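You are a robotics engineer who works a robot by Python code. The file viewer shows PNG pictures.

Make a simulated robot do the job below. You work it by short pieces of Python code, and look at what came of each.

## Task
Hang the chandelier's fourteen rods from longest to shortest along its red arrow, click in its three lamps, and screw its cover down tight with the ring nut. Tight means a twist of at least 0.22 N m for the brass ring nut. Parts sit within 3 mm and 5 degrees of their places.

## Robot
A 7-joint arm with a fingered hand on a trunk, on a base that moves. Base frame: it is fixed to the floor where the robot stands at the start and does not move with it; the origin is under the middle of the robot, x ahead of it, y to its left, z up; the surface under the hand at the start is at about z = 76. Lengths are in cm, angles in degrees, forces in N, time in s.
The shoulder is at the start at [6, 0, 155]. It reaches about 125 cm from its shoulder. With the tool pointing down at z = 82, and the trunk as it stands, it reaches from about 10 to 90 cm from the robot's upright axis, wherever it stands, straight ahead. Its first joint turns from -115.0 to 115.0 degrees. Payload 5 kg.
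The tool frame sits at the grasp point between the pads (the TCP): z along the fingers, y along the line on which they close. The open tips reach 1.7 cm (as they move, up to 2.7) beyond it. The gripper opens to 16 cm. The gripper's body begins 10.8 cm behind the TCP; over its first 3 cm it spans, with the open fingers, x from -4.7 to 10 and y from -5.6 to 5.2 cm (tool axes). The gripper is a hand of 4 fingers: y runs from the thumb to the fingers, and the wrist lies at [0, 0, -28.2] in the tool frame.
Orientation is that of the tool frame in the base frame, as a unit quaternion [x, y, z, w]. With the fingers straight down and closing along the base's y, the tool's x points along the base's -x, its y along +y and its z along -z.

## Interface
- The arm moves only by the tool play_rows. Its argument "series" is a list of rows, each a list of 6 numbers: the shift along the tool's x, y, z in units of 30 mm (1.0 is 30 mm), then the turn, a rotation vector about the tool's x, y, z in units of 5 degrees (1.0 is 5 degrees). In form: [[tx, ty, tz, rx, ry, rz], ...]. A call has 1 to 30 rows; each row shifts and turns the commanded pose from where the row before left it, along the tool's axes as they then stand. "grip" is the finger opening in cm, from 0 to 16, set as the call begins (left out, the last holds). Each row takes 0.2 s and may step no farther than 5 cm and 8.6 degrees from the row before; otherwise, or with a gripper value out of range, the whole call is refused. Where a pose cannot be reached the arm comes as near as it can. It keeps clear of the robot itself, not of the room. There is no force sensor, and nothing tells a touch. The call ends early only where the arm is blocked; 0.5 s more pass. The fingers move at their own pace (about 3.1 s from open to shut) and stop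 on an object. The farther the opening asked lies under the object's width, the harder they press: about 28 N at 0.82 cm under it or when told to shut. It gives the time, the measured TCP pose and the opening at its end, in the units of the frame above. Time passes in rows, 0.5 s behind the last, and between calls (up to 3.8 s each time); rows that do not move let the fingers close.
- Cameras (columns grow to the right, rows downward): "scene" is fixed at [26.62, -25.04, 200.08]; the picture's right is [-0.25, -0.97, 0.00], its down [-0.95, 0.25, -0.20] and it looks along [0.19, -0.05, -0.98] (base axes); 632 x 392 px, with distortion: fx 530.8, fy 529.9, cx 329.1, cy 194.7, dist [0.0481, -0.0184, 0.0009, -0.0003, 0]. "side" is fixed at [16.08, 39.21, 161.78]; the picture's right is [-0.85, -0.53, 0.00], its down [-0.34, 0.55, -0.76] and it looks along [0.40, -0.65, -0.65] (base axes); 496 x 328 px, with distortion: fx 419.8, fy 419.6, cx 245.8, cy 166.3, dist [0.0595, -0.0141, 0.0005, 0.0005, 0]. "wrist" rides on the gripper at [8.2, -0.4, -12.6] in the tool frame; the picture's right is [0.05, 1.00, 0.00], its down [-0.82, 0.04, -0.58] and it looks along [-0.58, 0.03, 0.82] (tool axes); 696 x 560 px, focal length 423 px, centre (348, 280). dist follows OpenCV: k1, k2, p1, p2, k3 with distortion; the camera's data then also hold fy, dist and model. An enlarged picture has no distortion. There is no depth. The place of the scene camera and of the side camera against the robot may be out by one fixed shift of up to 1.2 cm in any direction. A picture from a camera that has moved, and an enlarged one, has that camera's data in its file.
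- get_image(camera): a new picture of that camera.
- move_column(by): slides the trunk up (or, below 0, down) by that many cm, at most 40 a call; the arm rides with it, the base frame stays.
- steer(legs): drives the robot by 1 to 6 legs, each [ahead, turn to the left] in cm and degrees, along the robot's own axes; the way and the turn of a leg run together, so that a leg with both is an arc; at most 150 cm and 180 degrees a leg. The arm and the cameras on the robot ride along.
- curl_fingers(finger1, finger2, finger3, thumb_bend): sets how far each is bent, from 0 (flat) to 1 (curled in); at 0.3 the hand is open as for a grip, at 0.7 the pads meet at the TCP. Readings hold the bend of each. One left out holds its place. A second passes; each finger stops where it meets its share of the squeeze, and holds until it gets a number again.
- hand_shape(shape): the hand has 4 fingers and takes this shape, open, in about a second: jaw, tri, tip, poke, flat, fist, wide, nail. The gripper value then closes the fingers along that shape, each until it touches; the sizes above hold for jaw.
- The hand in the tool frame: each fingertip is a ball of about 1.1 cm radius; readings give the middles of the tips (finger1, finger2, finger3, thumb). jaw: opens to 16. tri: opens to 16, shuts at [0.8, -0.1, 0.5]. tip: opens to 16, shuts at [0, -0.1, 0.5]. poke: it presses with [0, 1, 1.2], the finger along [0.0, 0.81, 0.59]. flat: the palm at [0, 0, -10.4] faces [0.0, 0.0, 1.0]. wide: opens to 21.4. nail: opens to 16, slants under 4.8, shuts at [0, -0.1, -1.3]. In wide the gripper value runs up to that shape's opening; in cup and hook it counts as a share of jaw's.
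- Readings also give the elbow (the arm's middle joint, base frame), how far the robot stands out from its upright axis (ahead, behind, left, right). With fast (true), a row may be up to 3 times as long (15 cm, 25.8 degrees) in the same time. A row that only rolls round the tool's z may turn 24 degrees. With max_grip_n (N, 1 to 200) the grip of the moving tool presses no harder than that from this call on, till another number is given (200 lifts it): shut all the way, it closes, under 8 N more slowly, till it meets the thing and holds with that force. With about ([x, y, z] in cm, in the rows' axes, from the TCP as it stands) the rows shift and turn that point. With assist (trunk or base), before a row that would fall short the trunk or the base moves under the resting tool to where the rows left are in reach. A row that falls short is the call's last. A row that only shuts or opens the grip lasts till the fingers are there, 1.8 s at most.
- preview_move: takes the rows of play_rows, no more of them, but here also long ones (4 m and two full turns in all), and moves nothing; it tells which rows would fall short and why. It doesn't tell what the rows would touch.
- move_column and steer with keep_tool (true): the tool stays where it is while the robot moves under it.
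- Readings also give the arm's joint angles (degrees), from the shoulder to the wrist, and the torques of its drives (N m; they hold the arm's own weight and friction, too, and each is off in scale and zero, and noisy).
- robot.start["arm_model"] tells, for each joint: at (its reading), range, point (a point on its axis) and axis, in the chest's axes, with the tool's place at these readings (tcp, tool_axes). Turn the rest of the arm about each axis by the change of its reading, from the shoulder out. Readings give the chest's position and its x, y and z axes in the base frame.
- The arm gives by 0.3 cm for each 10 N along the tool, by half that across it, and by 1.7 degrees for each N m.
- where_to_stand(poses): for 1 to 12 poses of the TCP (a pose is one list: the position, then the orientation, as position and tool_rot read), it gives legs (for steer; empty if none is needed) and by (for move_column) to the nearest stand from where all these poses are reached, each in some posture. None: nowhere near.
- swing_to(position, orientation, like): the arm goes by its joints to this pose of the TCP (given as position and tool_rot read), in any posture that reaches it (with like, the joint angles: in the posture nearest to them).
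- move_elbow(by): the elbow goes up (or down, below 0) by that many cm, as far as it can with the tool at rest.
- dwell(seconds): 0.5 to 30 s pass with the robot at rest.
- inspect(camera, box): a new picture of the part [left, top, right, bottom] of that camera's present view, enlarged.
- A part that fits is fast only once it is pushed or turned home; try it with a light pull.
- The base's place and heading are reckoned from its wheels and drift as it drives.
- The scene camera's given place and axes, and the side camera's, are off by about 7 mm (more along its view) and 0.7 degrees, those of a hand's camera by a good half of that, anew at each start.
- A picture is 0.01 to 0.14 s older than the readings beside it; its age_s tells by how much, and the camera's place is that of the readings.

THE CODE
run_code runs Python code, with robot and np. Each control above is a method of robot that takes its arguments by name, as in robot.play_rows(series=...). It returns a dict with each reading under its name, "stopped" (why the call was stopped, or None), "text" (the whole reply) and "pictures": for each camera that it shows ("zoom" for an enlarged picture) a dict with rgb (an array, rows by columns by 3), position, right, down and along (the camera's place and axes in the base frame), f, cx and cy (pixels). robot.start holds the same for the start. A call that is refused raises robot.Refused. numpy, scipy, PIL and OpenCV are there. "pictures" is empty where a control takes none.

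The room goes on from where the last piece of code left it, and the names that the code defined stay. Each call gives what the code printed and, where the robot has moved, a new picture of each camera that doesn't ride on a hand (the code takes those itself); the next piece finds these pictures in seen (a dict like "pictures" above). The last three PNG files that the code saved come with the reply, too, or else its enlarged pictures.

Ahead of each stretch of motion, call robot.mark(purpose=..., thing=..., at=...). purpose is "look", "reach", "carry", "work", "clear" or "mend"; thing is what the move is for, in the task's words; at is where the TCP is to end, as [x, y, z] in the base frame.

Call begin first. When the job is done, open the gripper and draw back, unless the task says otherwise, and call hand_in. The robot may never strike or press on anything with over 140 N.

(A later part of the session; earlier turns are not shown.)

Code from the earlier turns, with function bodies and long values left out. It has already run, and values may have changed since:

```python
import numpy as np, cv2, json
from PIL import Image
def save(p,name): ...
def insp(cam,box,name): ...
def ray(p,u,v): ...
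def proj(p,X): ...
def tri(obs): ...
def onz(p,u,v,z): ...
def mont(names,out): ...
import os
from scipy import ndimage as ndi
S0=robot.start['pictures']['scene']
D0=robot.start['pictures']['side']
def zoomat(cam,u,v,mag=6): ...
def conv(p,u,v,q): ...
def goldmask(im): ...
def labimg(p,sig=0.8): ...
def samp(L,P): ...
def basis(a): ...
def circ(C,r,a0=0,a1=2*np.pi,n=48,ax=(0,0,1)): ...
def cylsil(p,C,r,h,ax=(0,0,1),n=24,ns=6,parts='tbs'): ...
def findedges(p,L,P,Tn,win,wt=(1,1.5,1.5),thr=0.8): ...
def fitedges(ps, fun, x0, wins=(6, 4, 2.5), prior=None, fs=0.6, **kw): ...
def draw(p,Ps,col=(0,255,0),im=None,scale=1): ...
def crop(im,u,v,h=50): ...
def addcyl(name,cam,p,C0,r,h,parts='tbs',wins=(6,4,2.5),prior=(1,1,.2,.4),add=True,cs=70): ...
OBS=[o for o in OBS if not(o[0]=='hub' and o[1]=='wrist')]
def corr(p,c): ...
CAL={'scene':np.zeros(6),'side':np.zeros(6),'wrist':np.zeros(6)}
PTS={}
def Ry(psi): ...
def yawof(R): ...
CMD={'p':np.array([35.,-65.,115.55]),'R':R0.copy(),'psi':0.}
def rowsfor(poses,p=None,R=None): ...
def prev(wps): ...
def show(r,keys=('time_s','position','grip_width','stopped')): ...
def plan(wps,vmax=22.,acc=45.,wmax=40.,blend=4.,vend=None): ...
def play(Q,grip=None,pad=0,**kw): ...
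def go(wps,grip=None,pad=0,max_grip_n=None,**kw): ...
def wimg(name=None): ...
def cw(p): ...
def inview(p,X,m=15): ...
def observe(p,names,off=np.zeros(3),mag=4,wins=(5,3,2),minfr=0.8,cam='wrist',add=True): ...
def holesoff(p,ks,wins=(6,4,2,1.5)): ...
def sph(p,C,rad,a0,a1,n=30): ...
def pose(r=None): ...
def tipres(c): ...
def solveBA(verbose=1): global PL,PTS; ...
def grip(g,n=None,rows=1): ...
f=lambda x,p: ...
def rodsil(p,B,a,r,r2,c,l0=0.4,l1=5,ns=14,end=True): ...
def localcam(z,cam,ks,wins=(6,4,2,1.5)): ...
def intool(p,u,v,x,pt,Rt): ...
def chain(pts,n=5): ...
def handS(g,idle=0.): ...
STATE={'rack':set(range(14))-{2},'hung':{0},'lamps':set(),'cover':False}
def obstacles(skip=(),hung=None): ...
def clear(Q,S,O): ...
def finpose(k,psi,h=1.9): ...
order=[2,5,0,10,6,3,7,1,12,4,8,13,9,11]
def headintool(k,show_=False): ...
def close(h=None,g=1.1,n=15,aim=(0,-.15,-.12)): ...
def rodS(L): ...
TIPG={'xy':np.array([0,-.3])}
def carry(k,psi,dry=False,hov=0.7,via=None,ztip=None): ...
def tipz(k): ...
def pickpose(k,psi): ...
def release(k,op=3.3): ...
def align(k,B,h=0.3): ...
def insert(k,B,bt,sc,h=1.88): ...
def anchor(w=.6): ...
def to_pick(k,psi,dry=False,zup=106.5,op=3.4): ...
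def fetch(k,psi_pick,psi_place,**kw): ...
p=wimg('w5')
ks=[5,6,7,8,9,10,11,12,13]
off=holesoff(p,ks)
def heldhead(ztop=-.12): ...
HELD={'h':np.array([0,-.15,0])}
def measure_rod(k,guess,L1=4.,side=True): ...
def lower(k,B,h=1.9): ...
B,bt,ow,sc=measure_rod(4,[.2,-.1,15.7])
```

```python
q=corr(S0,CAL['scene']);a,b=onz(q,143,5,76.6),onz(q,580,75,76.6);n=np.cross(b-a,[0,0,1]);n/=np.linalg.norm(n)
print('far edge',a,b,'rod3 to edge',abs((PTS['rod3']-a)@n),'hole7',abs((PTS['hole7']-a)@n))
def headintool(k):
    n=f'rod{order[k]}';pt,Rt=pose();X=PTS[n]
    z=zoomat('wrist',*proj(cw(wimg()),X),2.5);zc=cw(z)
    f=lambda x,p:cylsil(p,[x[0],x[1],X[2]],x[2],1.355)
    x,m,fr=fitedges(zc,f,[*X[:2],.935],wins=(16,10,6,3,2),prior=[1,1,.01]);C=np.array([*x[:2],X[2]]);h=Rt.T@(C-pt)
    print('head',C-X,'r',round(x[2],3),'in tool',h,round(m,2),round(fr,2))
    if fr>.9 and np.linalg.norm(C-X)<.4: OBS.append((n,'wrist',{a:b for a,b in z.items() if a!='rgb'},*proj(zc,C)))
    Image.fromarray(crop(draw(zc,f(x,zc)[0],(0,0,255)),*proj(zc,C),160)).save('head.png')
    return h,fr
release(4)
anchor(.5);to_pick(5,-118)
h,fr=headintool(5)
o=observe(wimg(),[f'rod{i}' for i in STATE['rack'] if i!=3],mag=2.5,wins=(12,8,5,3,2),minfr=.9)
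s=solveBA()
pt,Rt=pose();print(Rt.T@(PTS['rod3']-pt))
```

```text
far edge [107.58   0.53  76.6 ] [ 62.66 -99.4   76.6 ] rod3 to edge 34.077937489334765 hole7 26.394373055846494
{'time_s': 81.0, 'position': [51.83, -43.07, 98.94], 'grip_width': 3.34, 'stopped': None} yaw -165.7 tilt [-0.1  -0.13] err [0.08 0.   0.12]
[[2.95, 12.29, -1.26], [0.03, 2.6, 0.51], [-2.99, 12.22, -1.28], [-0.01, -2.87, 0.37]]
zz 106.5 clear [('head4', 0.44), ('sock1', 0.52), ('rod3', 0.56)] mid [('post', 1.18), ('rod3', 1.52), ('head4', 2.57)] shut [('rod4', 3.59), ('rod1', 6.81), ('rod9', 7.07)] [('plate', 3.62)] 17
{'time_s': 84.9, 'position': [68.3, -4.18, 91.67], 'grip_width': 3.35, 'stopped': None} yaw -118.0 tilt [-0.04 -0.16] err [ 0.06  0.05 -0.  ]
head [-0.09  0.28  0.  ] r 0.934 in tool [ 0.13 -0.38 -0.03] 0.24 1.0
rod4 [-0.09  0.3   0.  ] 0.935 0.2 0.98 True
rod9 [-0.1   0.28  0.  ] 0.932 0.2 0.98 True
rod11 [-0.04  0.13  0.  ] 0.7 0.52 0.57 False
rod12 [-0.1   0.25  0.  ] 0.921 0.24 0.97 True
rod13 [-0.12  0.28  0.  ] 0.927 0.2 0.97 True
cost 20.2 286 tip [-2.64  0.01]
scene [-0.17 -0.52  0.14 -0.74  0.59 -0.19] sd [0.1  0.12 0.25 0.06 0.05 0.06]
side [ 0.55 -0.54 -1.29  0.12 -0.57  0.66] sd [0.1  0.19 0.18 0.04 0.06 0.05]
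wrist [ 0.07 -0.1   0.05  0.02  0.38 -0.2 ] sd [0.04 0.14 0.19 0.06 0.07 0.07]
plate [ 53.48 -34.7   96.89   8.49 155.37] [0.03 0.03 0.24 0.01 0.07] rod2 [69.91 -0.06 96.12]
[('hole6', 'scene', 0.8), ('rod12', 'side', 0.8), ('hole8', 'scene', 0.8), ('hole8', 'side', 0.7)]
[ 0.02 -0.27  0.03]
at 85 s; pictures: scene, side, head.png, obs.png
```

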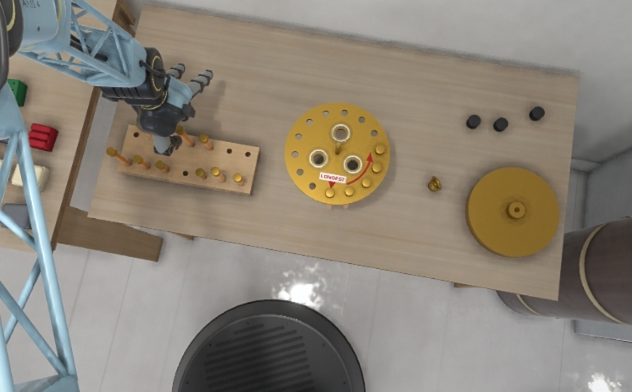

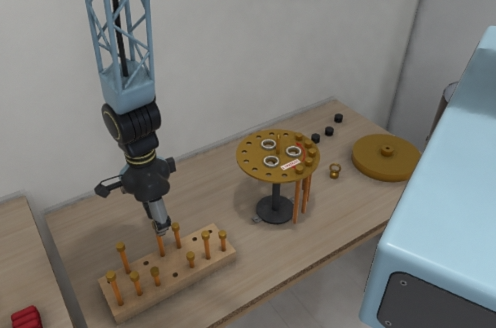

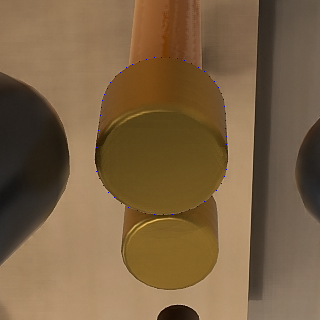

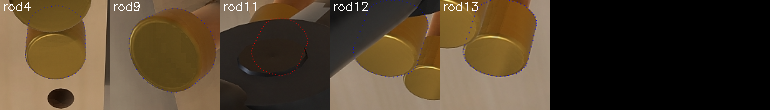

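```python
def pickpose(k,psi):
    X=PTS[f'rod{order[k]}'];g=X+Ry(psi)@np.array([0,.02,0]);g[2]=X[2]-.03;return g
def close(h=None,g=1.1,n=15,aim=(0,-.02,-.03)):
    p=CMD['p'].copy()
    if h is not None:
        d=(np.array(h)-aim)*.8;d[2]=0
        if np.hypot(d[0],d[1])>.13: p=p+CMD['R']@d
    q=np.r_[p,CMD['psi']]
    r=play([q,q,q] if np.any(p!=CMD['p']) else [q],grip=g,max_grip_n=n);print(r['fingertips']);return r
def heldhead(ztop=-.12): return np.array([0,-.03,ztop])
def finpose(k,psi,h=1.9):
    f=PTS[f'hole{k}']+Ry(psi)@np.array([0,.03,0]);f[2]=PL[2]+h;return f
TIPG['xy']=np.array([0.03,-.2])
for k,rng in ((5,range(-165,-125,5)),(6,range(-135,-100,5)),(7,range(-180,-75,10))):
    print(k,[(ps,clear(np.r_[finpose(k,ps),ps],handS(3.4,[0,1]),obstacles(skip=['plate'],hung=range(k)))[0]) for ps in rng])
r=close([.05,-.33,0]);assert 1.3<r['grip_width']<2.3
anchor(.5);r=carry(5,-140)
B,bt,ow,sc=measure_rod(5,[*TIPG['xy'],tipz(5)+.08])
```

```text
5 [(-165, ('post', 0.37)), (-160, ('post', 0.48)), (-155, ('post', 0.73)), (-150, ('post', 1.1)), (-145, ('head4', 1.06)), (-140, ('head4', 0.82)), (-135, ('head4', 0.57)), (-130, ('head4', 0.32))]
6 [(-135, ('sock2', 0.14)), (-130, ('sock2', 0.29)), (-125, ('sock2', 0.47)), (-120, ('sock2', 0.66)), (-115, ('head5', 0.85)), (-110, ('head5', 0.61)), (-105, ('head5', 0.36))]
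7 [(-180, ('head6', 0.26)), (-170, ('head6', 0.73)), (-160, ('sock2', 0.41)), (-150, ('sock2', 0.04)), (-140, ('sock2', -0.22)), (-130, ('sock2', -0.3)), (-120, ('sock2', -0.3)), (-110, ('sock2', -0.3)), (-100, ('sock2', -0.3)), (-90, ('sock2', -0.23)), (-80, ('sock2', 0.02))]
{'time_s': 86.0, 'position': [68.06, -4.14, 91.6], 'grip_width': 1.44, 'stopped': None} yaw -118.0 tilt [ 0.12 -0.2 ] err [ 0.02 -0.06 -0.07]
[[2.99, 11.38, -0.55], [0.06, 1.66, 0.6], [-3.03, 11.4, -0.57], [-0.01, -1.92, 0.42]]
blend 16 rod [('sock2', 2.5), ('rod4', 2.73), ('plate', 3.15)] hand [('rod4', 3.53), ('rod1', 6.91), ('rod9', 7.06)] 19
{'time_s': 90.6, 'position': [55.6, -43.16, 112.41], 'grip_width': 1.44, 'stopped': None} yaw -139.9 tilt [ 0.15 -0.07] err [-0.03 -0.06  0.11]
 local wrist [5] [0.04 0.04] 0.12 1.0
score 1.00 med 0.24 tip-hole [-0.07  0.29  0.73] tip in tool [ 0.21 -0.52 14.79] side resid [ 0.06 -0.  ] 0.89
at 91 s; pictures: scene, side, rod.png
```

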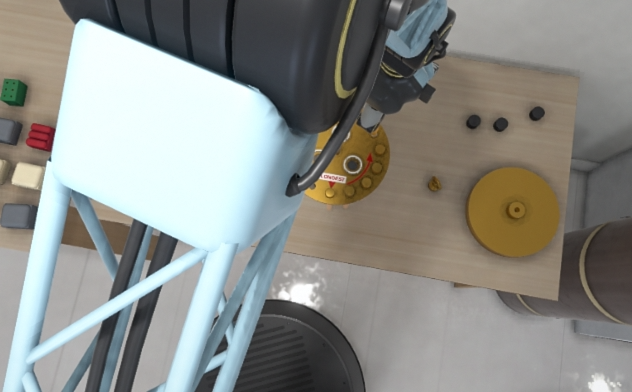

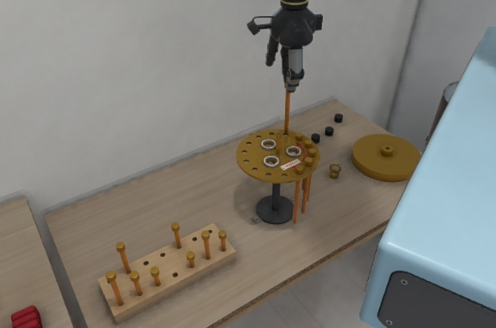

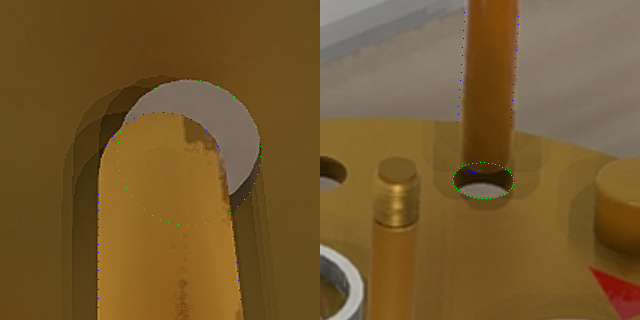

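```python
insert(5,B,bt,sc,1.82)
```

```text
{'time_s': 91.3, 'position': [55.74, -43.31, 112.02], 'grip_width': 1.44, 'stopped': None} yaw -139.9 tilt [ 0.19 -0.18] err [0.04 0.09 0.06]
 local wrist [5] [-0.02  0.03] 0.23 0.97
score 1.00 med 0.00 tip-hole [0.08 0.11 0.34] tip in tool [ 0.21 -0.52 14.79] side resid [ 0.04 -0.08] 0.83
{'time_s': 93.5, 'position': [55.55, -42.88, 98.72], 'grip_width': 1.44, 'stopped': None} yaw -140.0 tilt [ 0.15 -0.07] err [0.03 0.1  0.01]
[[3.04, 10.68, 0.07], [0.06, 1.66, 0.6], [-3.03, 10.57, 0.07], [0.03, -1.87, 0.27]]
at 93 s; pictures: scene, side, rod.png, in.png
```

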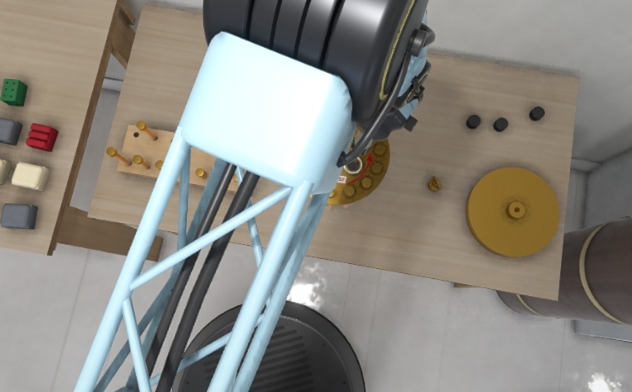

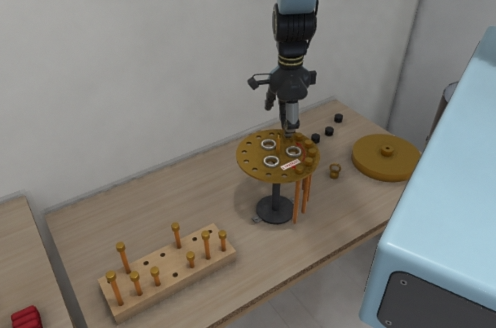

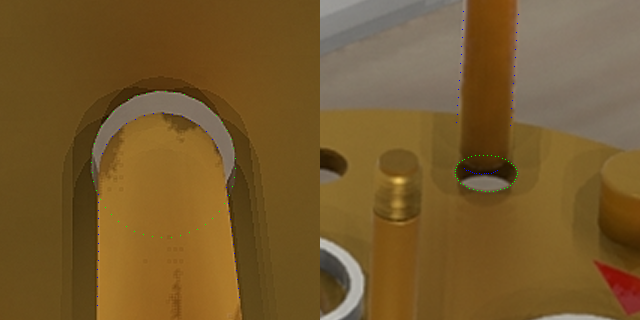

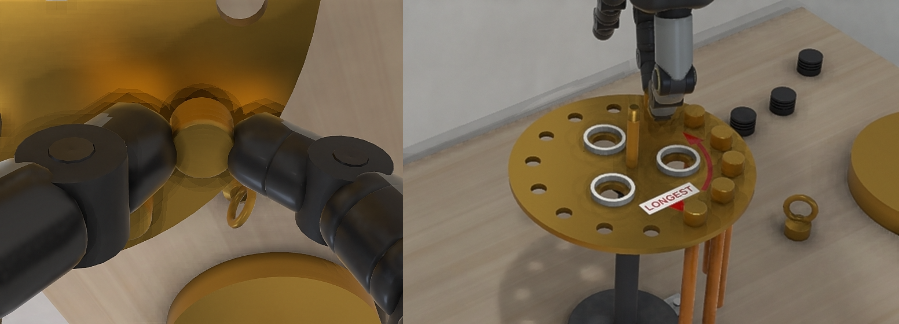

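```python
TIPG['xy']=np.array([0.1,-.35])
def tipz(k): return 19.29-.9*k
def fetch(k,psi_pick,psi_place,**kw):
    anchor(.5);to_pick(k,psi_pick)
    h,fr=headintool(k);assert fr>.7 and abs(h[0])<.45 and abs(h[1])<.45
    r=close(h);assert 1.25<r['grip_width']<2.3
    anchor(.5);r=carry(k,psi_place,**kw);assert 1.25<r['grip_width']<2.1
    return measure_rod(k,[*TIPG['xy'],tipz(k)])
release(5)
B,bt,ow,sc=fetch(6,-116,-116)
```

```text
{'time_s': 95.2, 'position': [55.54, -42.84, 98.74], 'grip_width': 3.4, 'stopped': None} yaw -139.9 tilt [ 0.19 -0.18] err [0.02 0.14 0.03]
[[3.06, 12.29, -1.29], [-0.04, 2.67, 0.68], [-2.98, 12.25, -1.25], [-0.04, -2.91, 0.37]]
zz 106.5 clear [('head5', 0.4), ('rod7', 0.44), ('head4', 0.83)] mid [('rod7', 1.5), ('post', 1.59), ('head5', 2.55)] shut [('rod1', 2.28), ('rod8', 3.61), ('rod9', 8.15)] [('plate', 3.62)] 20
{'time_s': 99.9, 'position': [67.26, 11.16, 90.78], 'grip_width': 3.41, 'stopped': None} yaw -116.0 tilt [0.1  0.06] err [0.03 0.33 0.06]
head [0.1 0.1 0. ] r 0.934 in tool [-0.17  0.14  0.03] 0.25 0.97
{'time_s': 100.9, 'position': [67.29, 10.84, 90.81], 'grip_width': 1.71, 'stopped': None} yaw -116.0 tilt [0.1  0.06] err [0.   0.19 0.09]
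[[3.0, 11.96, -0.92], [0.08, 1.53, 0.48], [-3.04, 12.01, -0.98], [-0.12, -2.08, 0.39]]
blend 16 rod [('sock2', 2.59), ('rod8', 2.74), ('plate', 3.15)] hand [('rod1', 2.68), ('rod8', 3.62), ('rod9', 8.14)] 21
{'time_s': 105.8, 'position': [59.11, -41.73, 111.4], 'grip_width': 1.52, 'stopped': None} yaw -116.0 tilt [0.13 0.22] err [-0.06 -0.26 -0.08]
 local wrist [6] [-0.03 -0.11] 0.07 1.0
score 0.91 med 0.31 tip-hole [-0.2   0.08  0.62] tip in tool [ 0.28 -0.63 13.89] side resid [0.04 0.03] 1.0
at 106 s; pictures: scene, side, head.png, rod.png
```

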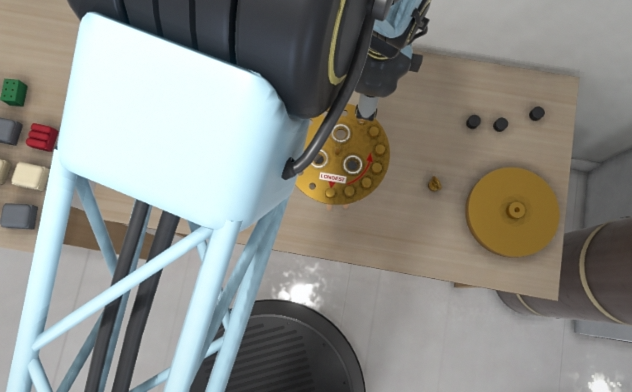

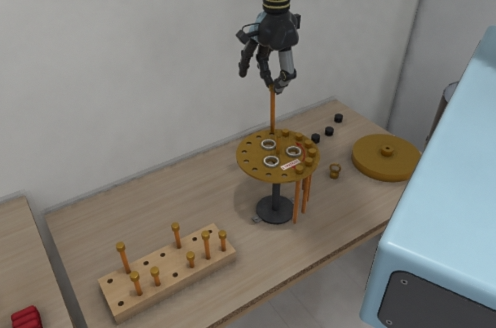

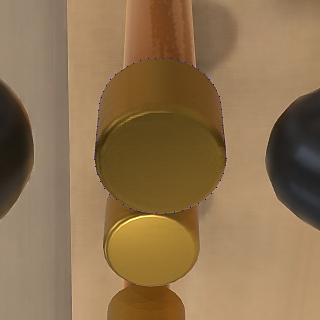

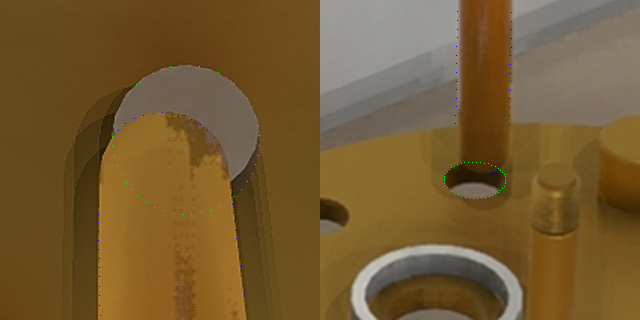

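```python
insert(6,B,bt,sc,1.85)
```

```text
{'time_s': 106.7, 'position': [59.35, -41.67, 111.05], 'grip_width': 1.52, 'stopped': None} yaw -116.0 tilt [0.1  0.06] err [-0.01 -0.08 -0.2 ]
 local wrist [6] [ 0.08 -0.03] 0.21 1.0
score 0.93 med 0.24 tip-hole [ 0.09 -0.02  0.27] tip in tool [ 0.2  -0.53 13.89] side resid [ 0.   -0.12] 0.91
{'time_s': 108.8, 'position': [58.99, -41.12, 98.66], 'grip_width': 1.52, 'stopped': None} yaw -116.0 tilt [0.1  0.06] err [ 0.02  0.1  -0.08]
[[3.01, 9.5, 0.5], [0.03, 1.6, 0.69], [-3.04, 10.06, 0.28], [-0.01, -1.88, 0.28]]
at 109 s; pictures: scene, side, rod.png, in.png
```

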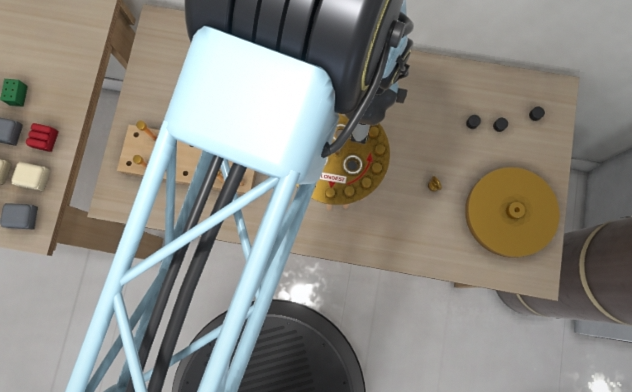

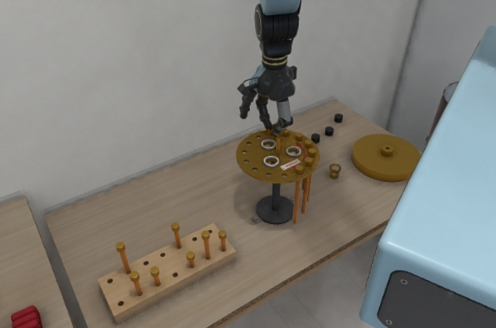

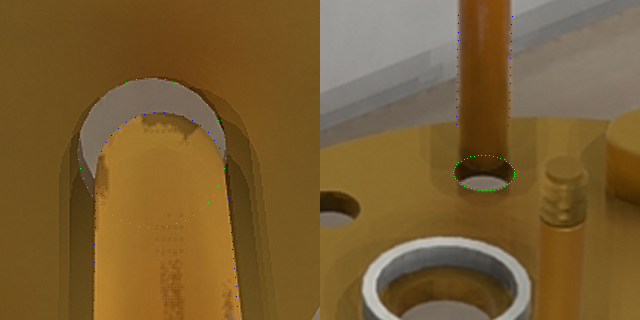

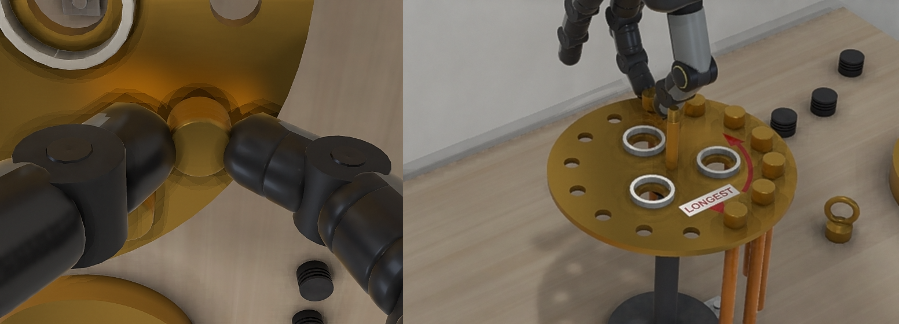

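```python
TIPG['xy']=np.array([0.18,-.48])
release(6)
B,bt,ow,sc=fetch(7,-132,-164)
```

```text
{'time_s': 110.4, 'position': [58.83, -41.19, 98.74], 'grip_width': 3.4, 'stopped': None} yaw -116.0 tilt [0.1  0.06] err [-0.14  0.03  0.  ]
[[3.03, 12.41, -1.33], [-0.02, 2.65, 0.55], [-3.06, 12.41, -1.4], [-0.01, -2.92, 0.42]]
zz 102.5 clear [('head6', 0.41), ('rod1', 0.43), ('sock2', 0.78)] mid [('post', 1.28), ('rod1', 1.36), ('head6', 2.26)] shut [('rod8', 3.63), ('rod9', 6.25), ('rod4', 9.93)] [('plate', 3.0)] 17
{'time_s': 114.3, 'position': [71.84, 3.8, 89.75], 'grip_width': 3.41, 'stopped': None} yaw -131.9 tilt [-0.06 -0.15] err [ 0.09 -0.12 -0.06]
head [0.09 0.15 0.  ] r 0.936 in tool [ 0.2  -0.2  -0.09] 0.22 1.0
{'time_s': 115.4, 'position': [71.83, 4.05, 89.74], 'grip_width': 1.81, 'stopped': None} yaw -131.9 tilt [ 0.05 -0.1 ] err [ 0.07 -0.09 -0.07]
[[3.0, 11.95, -1.15], [0.01, 1.66, 0.53], [-3.01, 11.94, -0.99], [-0.01, -2.02, 0.3]]
blend 16 rod [('plate', 3.15), ('sock2', 3.57), ('head6', 5.01)] hand [('rod8', 3.6), ('rod9', 6.31), ('post', 8.77)] 19
{'time_s': 120.0, 'position': [61.15, -38.68, 110.77], 'grip_width': 1.79, 'stopped': None} yaw -164.3 tilt [-0.18 -0.37] err [-0.01  0.06  0.19]
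 local wrist [7, 8] [-0.06 -0.12] 0.24 0.99
score 0.83 med 0.50 tip-hole [-0.04 -0.42  0.89] tip in tool [ 0.08 -0.09 12.99] side resid [ 0.12 -0.08] 1.0
at 120 s; pictures: scene, side, head.png, rod.png
```

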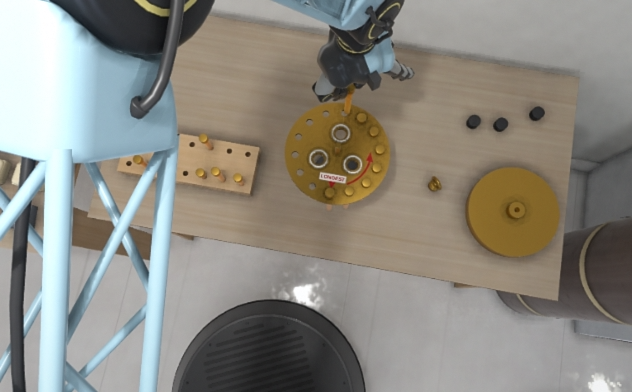

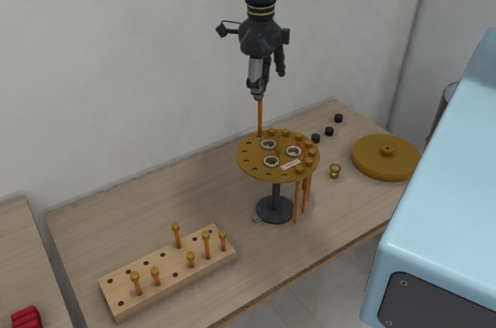

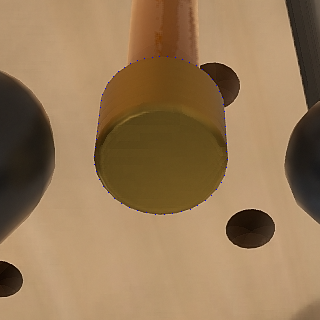

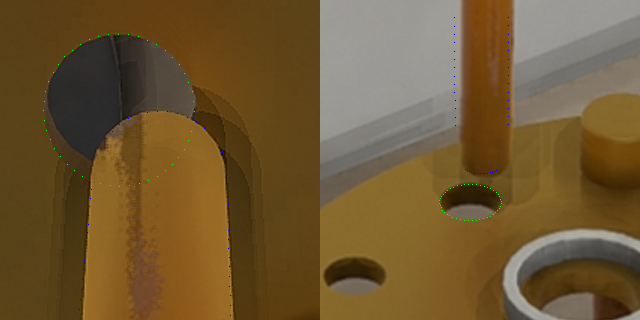

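```python
_mr=measure_rod
def measure_rod(k,guess,L1=4.,side=True):
    h=HELD['h']=heldhead()
    pt,Rt=pose();A=pt+Rt@h;B0=pt+Rt@np.array(guess);Hk=PTS[f'hole{k}']
    W=cw(wimg());zw=zoomat('wrist',*proj(W,(B0+Hk)/2+[0,0,.5]),4.5 if guess[2]>11 else 3.2);zwc,ow=localcam(zw,'wrist',[k,(k+1)%14] if k<13 else [k],wins=(12,6,4,2,1.5))
    A=A-[ow[0],ow[1],0]
    zs=zoomat('side',*proj(corr(D0,CAL['side']),B0+[0,0,.5]),6);zsc=corr(zs,CAL['side'])
    L1=min(L1,guess[2]-4.5)
    f=lambda x,p:rodsil(p,np.r_[x[:2],B0[2]],A-np.r_[x[:2],B0[2]],.592,.48,.49,l1=L1)
    Lw=labimg(zwc);Ls=labimg(zsc)
    G=[np.linalg.norm(np.stack([ndi.sobel(L[...,c],a) for c in range(3) for a in(0,1)],-1),axis=-1) for L in(Lw,Ls)]
    G=[cv2.GaussianBlur(np.minimum(g,25),(0,0),1.2) for g in G]
    best=(-1,)
    for dx in np.arange(-.9,.91,.04):
        for dy in np.arange(-.9,.91,.04):
            b=B0+Rt@np.array([dx,dy,0]);s_=0
            for p,g,w in zip((zwc,zsc),G,(1,.6 if side else 0)):
                if w: uv=proj(p,f(b,p)[0]);s_+=w*ndi.map_coordinates(g,[uv[:,1],uv[:,0]],order=1).mean()
            if s_>best[0]:best=(s_,b)
    x,m,fr=fitedges(zwc,f,best[1][:2],wins=(4,3,2),prior=[.3,.3]);B=np.r_[x,B0[2]];B1=B.copy()
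    g=lambda y,p:rodsil(p,y[:3],A+[y[3],y[4],0]-y[:3],.592,.48,.49,l1=L1)
    y,m,fr=fitedges([zwc,zsc] if side else [zwc],g,[*B,0,0],wins=(4,3,2),prior=[.3,.3,.12 if side else .005,.15,.15])
    sc=findedges(zwc,Lw,*g(y,zwc),1.5,thr=.8)[2].mean()*fr;B=y[:3]
    ims=[]
    for p in (zwc,zsc):
        s_=2 if p is not zwc else 1.5
        a=draw(p,g(y,p)[0],(0,0,255),scale=s_);a=draw(p,circ(Hk,.69)[0],(0,255,0),a,scale=s_);ims.append(crop(a,*(proj(p,B)*s_),160))
    Image.fromarray(np.hstack(ims)).save('rod.png')
    print('score %.2f med %.2f'%(sc,m),'tip-hole',B-Hk,'(wrist only',B1-Hk,') tip in tool',Rt.T@(B-pt),'dA',Rt.T@np.r_[y[3:],0])
    HELD['ow']=ow;HELD['h']=h+.6*np.clip(Rt.T@np.r_[y[3:],0],-.3,.3)
    return B,Rt.T@(B-pt),ow,sc
B,bt,ow,sc=measure_rod(7,[.08,-.1,13.05])
insert(7,B,bt,sc,1.85)
```

```text
local wrist [7, 8] [-0.06 -0.12] 0.25 1.0
score 0.92 med 0.23 tip-hole [-0.06 -0.4   0.81] (wrist only [-0.06 -0.42  0.83] ) tip in tool [ 0.07 -0.12 13.08] dA [-0.34  0.14  0.  ]
{'time_s': 120.7, 'position': [61.1, -38.5, 110.2], 'grip_width': 1.79, 'stopped': None} yaw -164.3 tilt [-0.18 -0.37] err [-0.11 -0.17  0.03]
 local wrist [7, 8] [ 0.11 -0.01] 0.23 0.97
score 0.92 med 0.29 tip-hole [-0.1  -0.11  0.2 ] (wrist only [-0.08 -0.1   0.24] ) tip in tool [ 0.11 -0.22 13.12] dA [ 0.04 -0.03 -0.  ]
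{'time_s': 122.8, 'position': [61.32, -38.27, 98.97], 'grip_width': 1.79, 'stopped': None} yaw -164.3 tilt [-0.18 -0.37] err [ 0.02 -0.07  0.23]
[[2.99, 9.45, 0.35], [-0.05, 1.54, 0.51], [-2.94, 10.02, 0.3], [0.08, -1.86, 0.27]]
at 123 s; pictures: scene, side, rod.png, in.png
```

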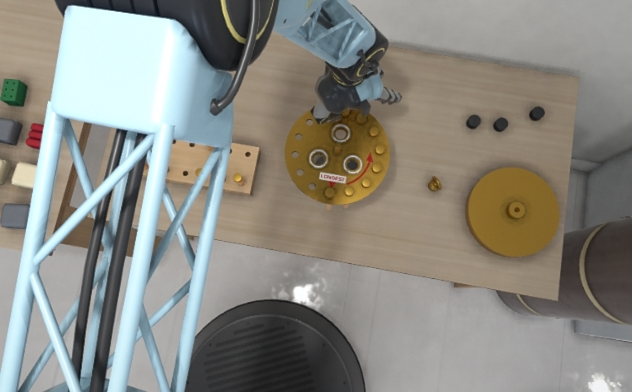

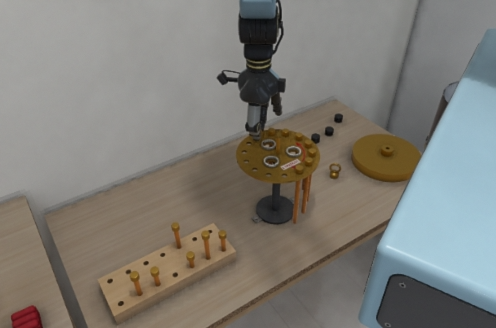

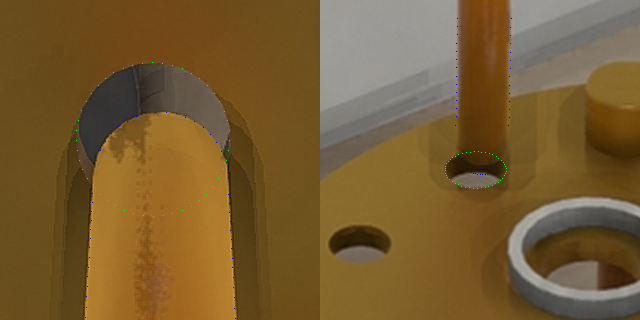

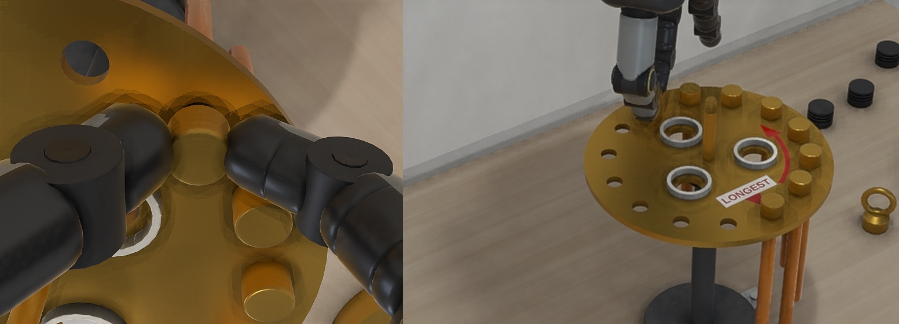

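```python
_ob=obstacles
def obstacles(skip=(),hung=None):
    O=_ob(skip,hung)
    if 'plate' in O: a=O['plate'];O['plate']=(a[0],a[1],77,a[3],a[4])
    return O
TIPG['xy']=np.array([0.14,-.3])
for k,rng in ((8,range(-150,-90,10)),(9,range(-120,-20,10)),(10,range(-100,5,10)),(11,list(range(-80,-50,5))+list(range(5,30,5))),(12,range(-55,-10,5)),(13,range(0,80,10))):
    print(k,[(ps,clear(np.r_[finpose(k,ps),ps],handS(3.4,[0,1]),obstacles(skip=['plate'],hung=range(k)))[0][1]) for ps in rng])
release(7)
B,bt,ow,sc=fetch(8,-125,-115)
```

```text
8 [(-150, 0.47), (-140, 0.92), (-130, 1.35), (-120, 1.13), (-110, 0.69), (-100, 0.31)]
9 [(-120, 0.67), (-110, 1.11), (-100, 1.53), (-90, 1.94), (-80, 1.16), (-70, 0.51), (-60, 0.39), (-50, 0.88), (-40, 0.96), (-30, 0.47)]
10 [(-100, 0.4), (-90, 0.86), (-80, 0.69), (-70, 0.54), (-60, 0.52), (-50, 0.63), (-40, 0.38), (-30, 0.54), (-20, 1.22), (-10, 0.75), (0, 0.25)]
11 [(-80, 0.13), (-75, 0.37), (-70, 0.56), (-65, 0.36), (-60, 0.18), (-55, 0.02), (5, 0.08), (10, 0.25), (15, 0.44), (20, 0.54), (25, 0.29)]
12 [(-55, 0.09), (-50, 0.33), (-45, 0.58), (-40, 0.8), (-35, 0.94), (-30, 0.71), (-25, 0.5), (-20, 0.3), (-15, 0.11)]
13 [(0, 0.15), (10, 0.64), (20, 1.13), (30, 0.65), (40, 0.36), (50, 0.19), (60, 0.09), (70, 0.11)]
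{'time_s': 124.6, 'position': [61.31, -38.26, 98.96], 'grip_width': 3.3, 'stopped': None} yaw -164.3 tilt [-0.18 -0.37] err [ 0.01 -0.06  0.22]
[[2.96, 12.39, -1.5], [0.04, 2.58, 0.66], [-2.99, 12.37, -1.38], [-0.03, -2.87, 0.39]]
zz 102.5 clear [('rod12', 0.43), ('head7', 0.45), ('sock2', 0.69)] mid [('rod12', 1.35), ('head7', 1.96), ('plate', 2.13)] shut [('rod13', 2.89), ('rod4', 3.59), ('rod11', 4.23)] [('plate', 2.13)] 13
{'time_s': 127.6, 'position': [58.07, -9.22, 88.81], 'grip_width': 3.3, 'stopped': None} yaw -125.2 tilt [-0.05 -0.15] err [-0.01 -0.09 -0.11]
head [0.03 0.05 0.  ] r 0.933 in tool [ 0.13 -0.07 -0.14] 0.22 0.98
{'time_s': 128.8, 'position': [58.12, -9.23, 88.81], 'grip_width': 1.96, 'stopped': None} yaw -125.3 tilt [ 0.21 -0.15] err [ 0.04 -0.1  -0.11]
[[3.0, 11.92, -1.08], [-0.06, 1.69, 0.52], [-3.01, 12.03, -1.12], [0.0, -1.97, 0.28]]
blend 16 rod [('rod13', 2.78), ('rod11', 2.81), ('plate', 3.15)] hand [('rod13', 2.85), ('rod4', 3.88), ('rod11', 4.2)] 15
{'time_s': 132.4, 'position': [62.15, -34.75, 109.76], 'grip_width': 1.8, 'stopped': None} yaw -115.2 tilt [-0.03  0.25] err [-0.03  0.04  0.08]
 local wrist [8] [0.05 0.03] 0.22 0.97
score 0.92 med 0.26 tip-hole [0.01 0.18 0.82] (wrist only [0.01 0.17 0.78] ) tip in tool [ 0.24 -0.29 12.06] dA [-0.08 -0.01 -0.  ]
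at 132 s; pictures: scene, side, head.png, rod.png
```

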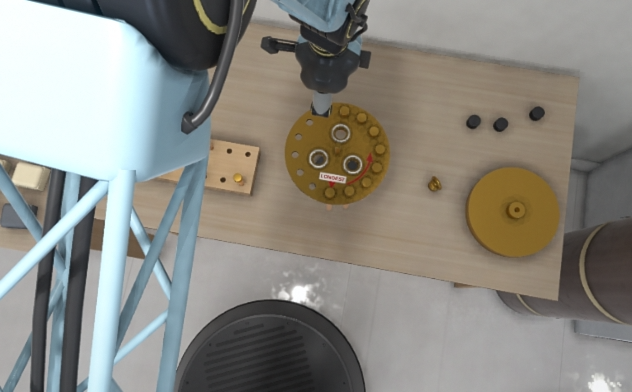

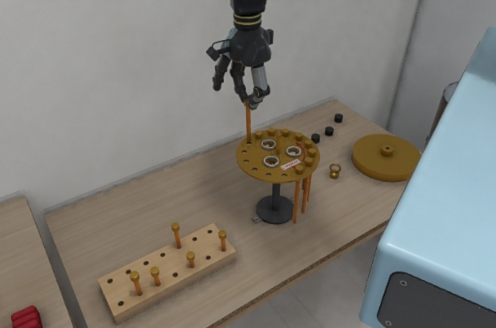

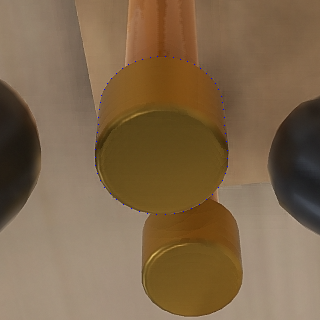

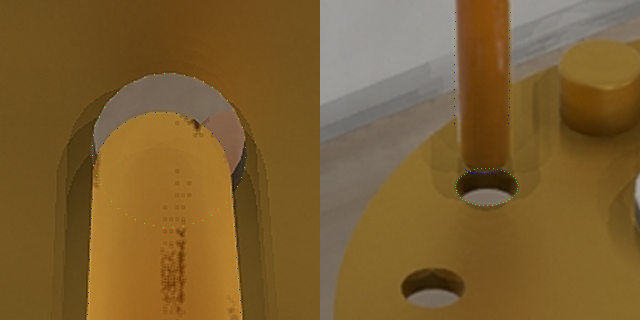

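```python
insert(8,B,bt,sc,1.82)
```

```text
{'time_s': 133.2, 'position': [62.15, -35.01, 109.22], 'grip_width': 1.8, 'stopped': None} yaw -115.2 tilt [0.04 0.16] err [-0.01 -0.04 -0.04]
 local wrist [8] [-0.02 -0.05] 0.21 0.97
score 0.90 med 0.23 tip-hole [-0.03 -0.1   0.23] (wrist only [-0.04 -0.09  0.28] ) tip in tool [ 0.21 -0.34 12.11] dA [-0.02 -0.1   0.  ]
{'time_s': 135.3, 'position': [61.93, -34.56, 98.85], 'grip_width': 1.8, 'stopped': None} yaw -115.2 tilt [0.04 0.16] err [-0.12  0.01  0.14]
[[2.94, 9.92, 0.31], [-0.06, 1.69, 0.52], [-2.97, 9.37, 0.42], [0.0, -1.97, 0.28]]
at 135 s; pictures: scene, side, rod.png, in.png
```

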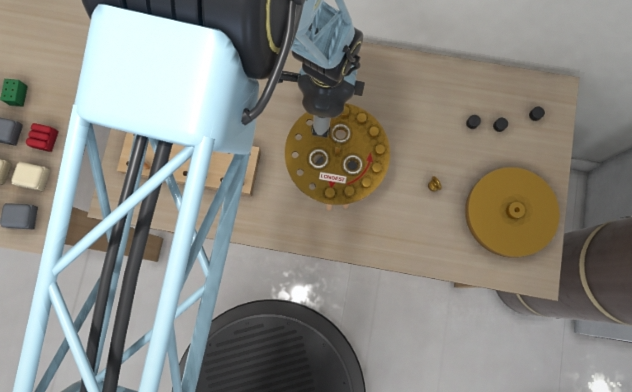

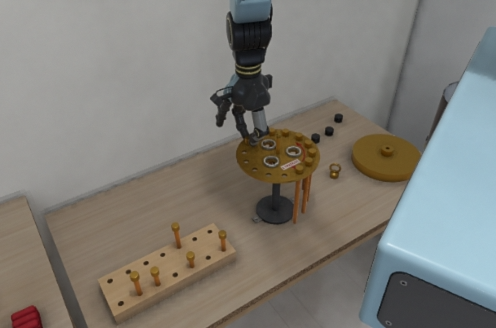

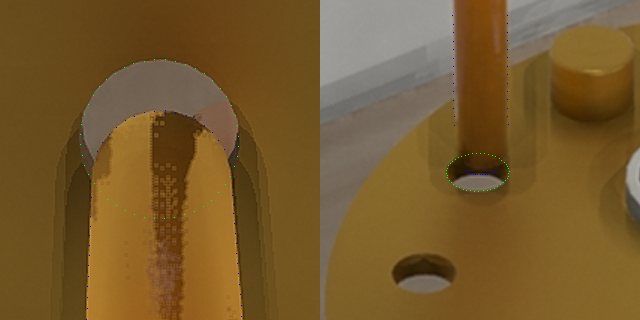

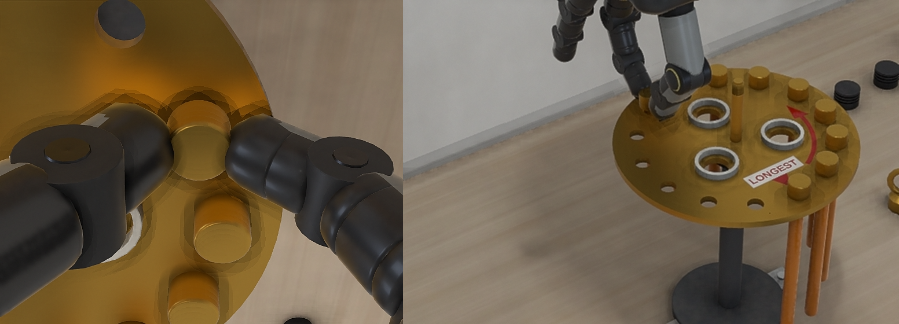

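```python
TIPG['xy']=np.array([0.17,-.3])
release(8)
B,bt,ow,sc=fetch(9,-103,-94)
```

```text
{'time_s': 136.8, 'position': [61.89, -34.49, 98.65], 'grip_width': 3.32, 'stopped': None} yaw -115.2 tilt [0.04 0.16] err [-0.16  0.08 -0.06]
[[3.03, 12.27, -1.24], [-0.04, 2.61, 0.66], [-3.01, 12.23, -1.3], [0.0, -2.92, 0.4]]
zz 102.5 clear [('head8', 0.41), ('rod4', 0.44), ('sock2', 0.86)] mid [('rod4', 1.27), ('head8', 2.09), ('plate', 3.05)] shut [('rod11', 4.06), ('rod13', 7.43), ('rod9', 8.62)] [('plate', 3.05)] 13
{'time_s': 139.8, 'position': [66.31, -8.16, 87.88], 'grip_width': 3.32, 'stopped': None} yaw -103.2 tilt [0.02 0.16] err [ 0.05 -0.12 -0.13]
head [ 0.   -0.02  0.  ] r 0.928 in tool [ 0.09 -0.09 -0.16] 0.24 1.0
{'time_s': 141.4, 'position': [66.29, -8.16, 87.89], 'grip_width': 1.57, 'stopped': None} yaw -103.2 tilt [0.11 0.23] err [ 0.03 -0.12 -0.12]
[[2.99, 10.82, -0.23], [-0.04, 1.62, 0.63], [-2.92, 10.92, -0.3], [0.03, -1.96, 0.22]]
blend 16 rod [('plate', 3.15), ('head8', 4.79), ('rod11', 5.24)] hand [('rod11', 4.06), ('post', 7.23), ('rod13', 7.38)] 15
{'time_s': 145.1, 'position': [61.34, -31.06, 108.84], 'grip_width': 1.58, 'stopped': None} yaw -93.8 tilt [ 0.16 -0.01] err [-0.01  0.    0.06]
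 local wrist [9] [0.13 0.11] 0.23 0.97
score 1.00 med 0.26 tip-hole [ 0.16 -0.07  0.72] (wrist only [ 0.16 -0.05  0.76] ) tip in tool [ 0.11 -0.16 11.23] dA [0.05 0.01 0.  ]
at 145 s; pictures: scene, side, head.png, rod.png
```

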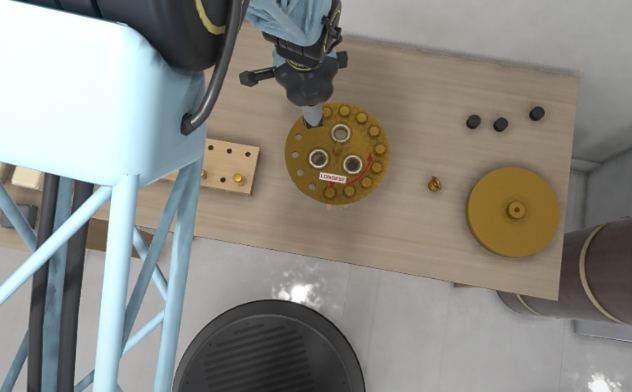

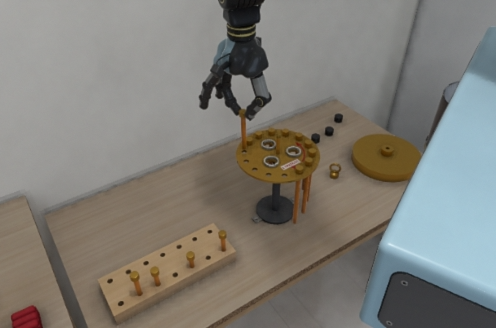

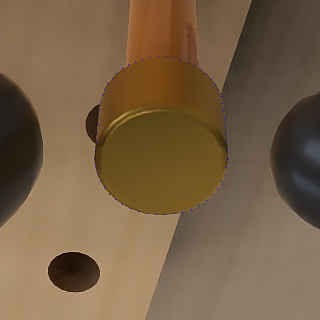

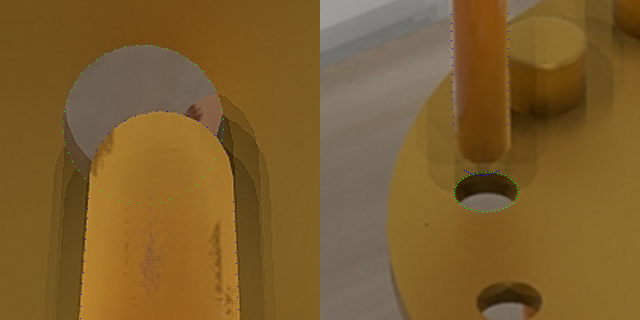

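```python
def fetch(k,psi_pick,psi_place,**kw):
    anchor(.5);to_pick(k,psi_pick)
    h,fr=headintool(k);assert fr>.7 and abs(h[0])<.45 and abs(h[1])<.45
    r=close(h);assert 1.25<r['grip_width']<2.3
    L=19.33-.9*k+(pose()[0][2]-PTS[f'rod{order[k]}'][2])-.05
    anchor(.5);r=carry(k,psi_place,**kw);assert 1.25<r['grip_width']<2.1
    return measure_rod(k,[*TIPG['xy'],L])
B,bt,ow,sc=measure_rod(9,[.17,-.16,10.97])
insert(9,B,bt,sc,1.8)
```

```text
local wrist [9, 10] [0.13 0.11] 0.03 1.0
score 0.96 med 0.26 tip-hole [ 0.15 -0.05  0.76] (wrist only [0.16 0.02 0.98] ) tip in tool [ 0.13 -0.17 11.19] dA [0.05 0.01 0.  ]
{'time_s': 147.2, 'position': [61.18, -30.64, 98.75], 'grip_width': 1.58, 'stopped': None} yaw -93.8 tilt [ 0.24 -0.09] err [0.03 0.2  0.06]
[[2.97, 9.49, 0.44], [-0.04, 1.62, 0.63], [-3.0, 9.32, 0.53], [0.03, -1.96, 0.22]]
at 147 s; pictures: scene, side, rod.png, in.png
```

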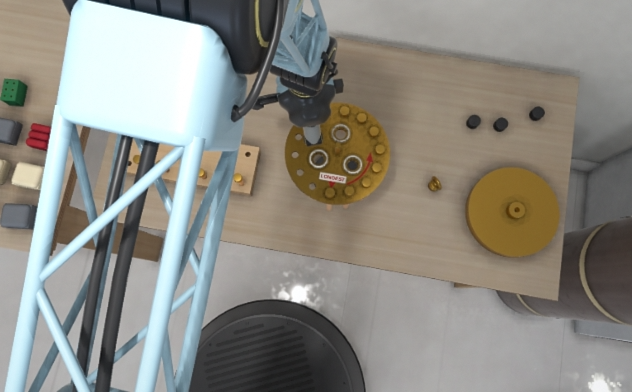

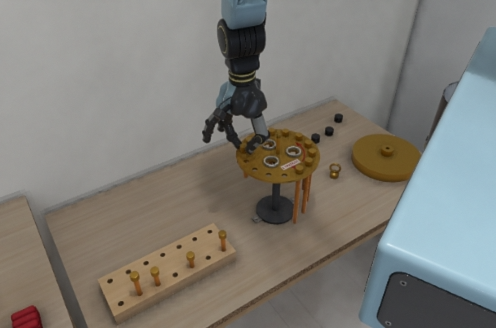

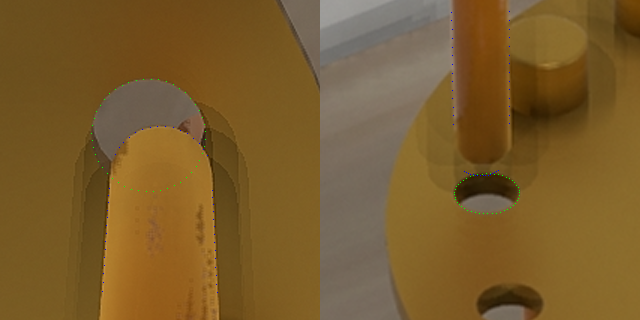

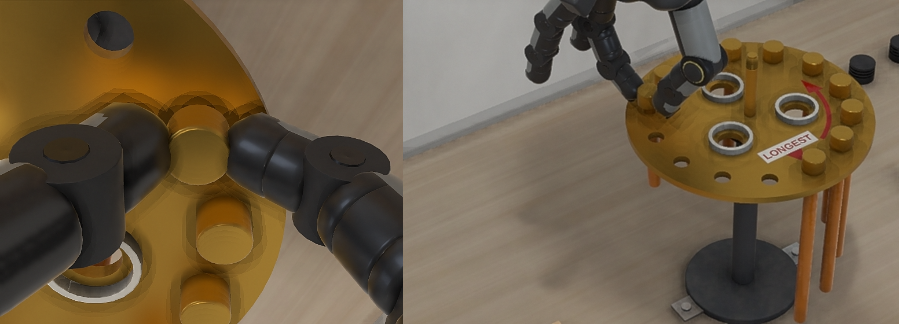

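```python
def measure_rod(k,guess,L1=4.,side=True):
    h=HELD['h']=heldhead()
    pt,Rt=pose();A=pt+Rt@h;B0=pt+Rt@np.array(guess);Hk=PTS[f'hole{k}']
    W=cw(wimg());zw=zoomat('wrist',*proj(W,(B0+Hk)/2+[0,0,.5]),4.5 if guess[2]>11 else 3.6);zwc,ow=localcam(zw,'wrist',[k,(k+1)%14] if k<13 else [k],wins=(12,6,4,2,1.5))
    A=A-[ow[0],ow[1],0]
    zs=zoomat('side',*proj(corr(D0,CAL['side']),B0+[0,0,.5]),6);zsc=corr(zs,CAL['side'])
    L1=min(L1,guess[2]-4.5)
    f=lambda x,p:rodsil(p,np.r_[x[:2],B0[2]],A-np.r_[x[:2],B0[2]],.592,.48,.49,l1=L1,end=p is zwc)
    Lw=labimg(zwc);Ls=labimg(zsc)
    G=[np.linalg.norm(np.stack([ndi.sobel(L[...,c],a) for c in range(3) for a in(0,1)],-1),axis=-1) for L in(Lw,Ls)]
    G=[cv2.GaussianBlur(np.minimum(g,25),(0,0),1.2) for g in G]
    best=(-1,)
    for dx in np.arange(-.9,.91,.04):
        for dy in np.arange(-.9,.91,.04):
            b=B0+Rt@np.array([dx,dy,0]);s_=0
            for p,g,w in zip((zwc,zsc),G,(1,.5 if side else 0)):
                if w: uv=proj(p,f(b,p)[0]);s_+=w*ndi.map_coordinates(g,[uv[:,1],uv[:,0]],order=1).mean()
            if s_>best[0]:best=(s_,b)
    x,m,fr=fitedges(zwc,f,best[1][:2],wins=(4,3,2),prior=[.3,.3]);B=np.r_[x,B0[2]];B1=B.copy()
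    g=lambda y,p:rodsil(p,np.r_[y[:2],B0[2]],A+[y[2],y[3],0]-np.r_[y[:2],B0[2]],.592,.48,.49,l1=L1,end=p is zwc)
    y,m,fr=fitedges([zwc,zsc] if side else [zwc],g,[*B[:2],0,0],wins=(4,3,2),prior=[.3,.3,.1,.1])
    sc=findedges(zwc,Lw,*g(y,zwc),1.5,thr=.8)[2].mean()*fr;B=np.r_[y[:2],B0[2]]
    ims=[]
    for p in (zwc,zsc):
        s_=2 if p is not zwc else 1.5
        a=draw(p,np.vstack([g(y,p)[0],f(y,p)[0][:0] if p is zwc else rodsil(p,B,A-B,.592,.48,.49)[0][-16:]]),(0,0,255),scale=s_);a=draw(p,circ(Hk,.69)[0],(0,255,0),a,scale=s_);ims.append(crop(a,*(proj(p,B)*s_),160))
    Image.fromarray(np.hstack(ims)).save('rod.png')
    print('score %.2f med %.2f'%(sc,m),'tip-hole',B-Hk,'(wrist only',B1-Hk,') tip in tool',Rt.T@(B-pt),'dA',Rt.T@np.r_[y[2:],0])
    HELD['ow']=ow;HELD['h']=h+.6*np.clip(Rt.T@np.r_[y[2:],0],-.3,.3)
    return B,Rt.T@(B-pt),ow,sc
TIPG['xy']=np.array([0.17,-.24])
release(9)
B,bt,ow,sc=fetch(10,-92,-86)
```

```text
{'time_s': 149.0, 'position': [61.22, -30.66, 98.84], 'grip_width': 3.54, 'stopped': None} yaw -93.8 tilt [ 0.16 -0.01] err [0.07 0.18 0.15]
[[3.03, 12.38, -1.54], [0.0, 2.69, 0.61], [-3.01, 12.34, -1.4], [0.07, -3.0, 0.46]]
zz 102.5 clear [('rod8', 0.44), ('head9', 0.54), ('head8', 1.93)] mid [('rod8', 1.5), ('head9', 2.53), ('plate', 3.52)] shut [('rod9', 2.2), ('rod11', 10.62), ('rod13', 18.7)] [('plate', 3.52)] 15
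{'time_s': 152.5, 'position': [65.45, 6.8, 87.21], 'grip_width': 3.54, 'stopped': None} yaw -91.9 tilt [ 0.08 -0.08] err [ 0.04 -0.05  0.1 ]
head [0.03 0.03 0.  ] r 0.928 in tool [ 0.08 -0.04  0.07] 0.24 0.95
{'time_s': 153.9, 'position': [65.45, 6.81, 87.21], 'grip_width': 1.87, 'stopped': None} yaw -91.9 tilt [ 0.08 -0.08] err [ 0.04 -0.04  0.1 ]
[[3.0, 11.69, -0.83], [0.01, 1.57, 0.55], [-3.06, 11.99, -1.01], [0.02, -1.94, 0.28]]
blend 16 rod [('rod9', 2.71), ('plate', 3.2), ('head9', 4.74)] hand [('rod9', 2.21), ('post', 6.94), ('head9', 8.12)] 17
{'time_s': 158.0, 'position': [58.83, -28.16, 107.77], 'grip_width': 1.78, 'stopped': None} yaw -86.3 tilt [-0.16 -0.17] err [-0.07 -0.05 -0.11]
 local wrist [10, 11] [ 0.04 -0.03] 0.02 0.99
score 0.95 med 0.21 tip-hole [-0.09  0.05  0.53] (wrist only [-0.1   0.06  0.53] ) tip in tool [ 0.29 -0.23 10.35] dA [ 0.22 -0.04 -0.  ]
at 158 s; pictures: scene, side, head.png, rod.png
```

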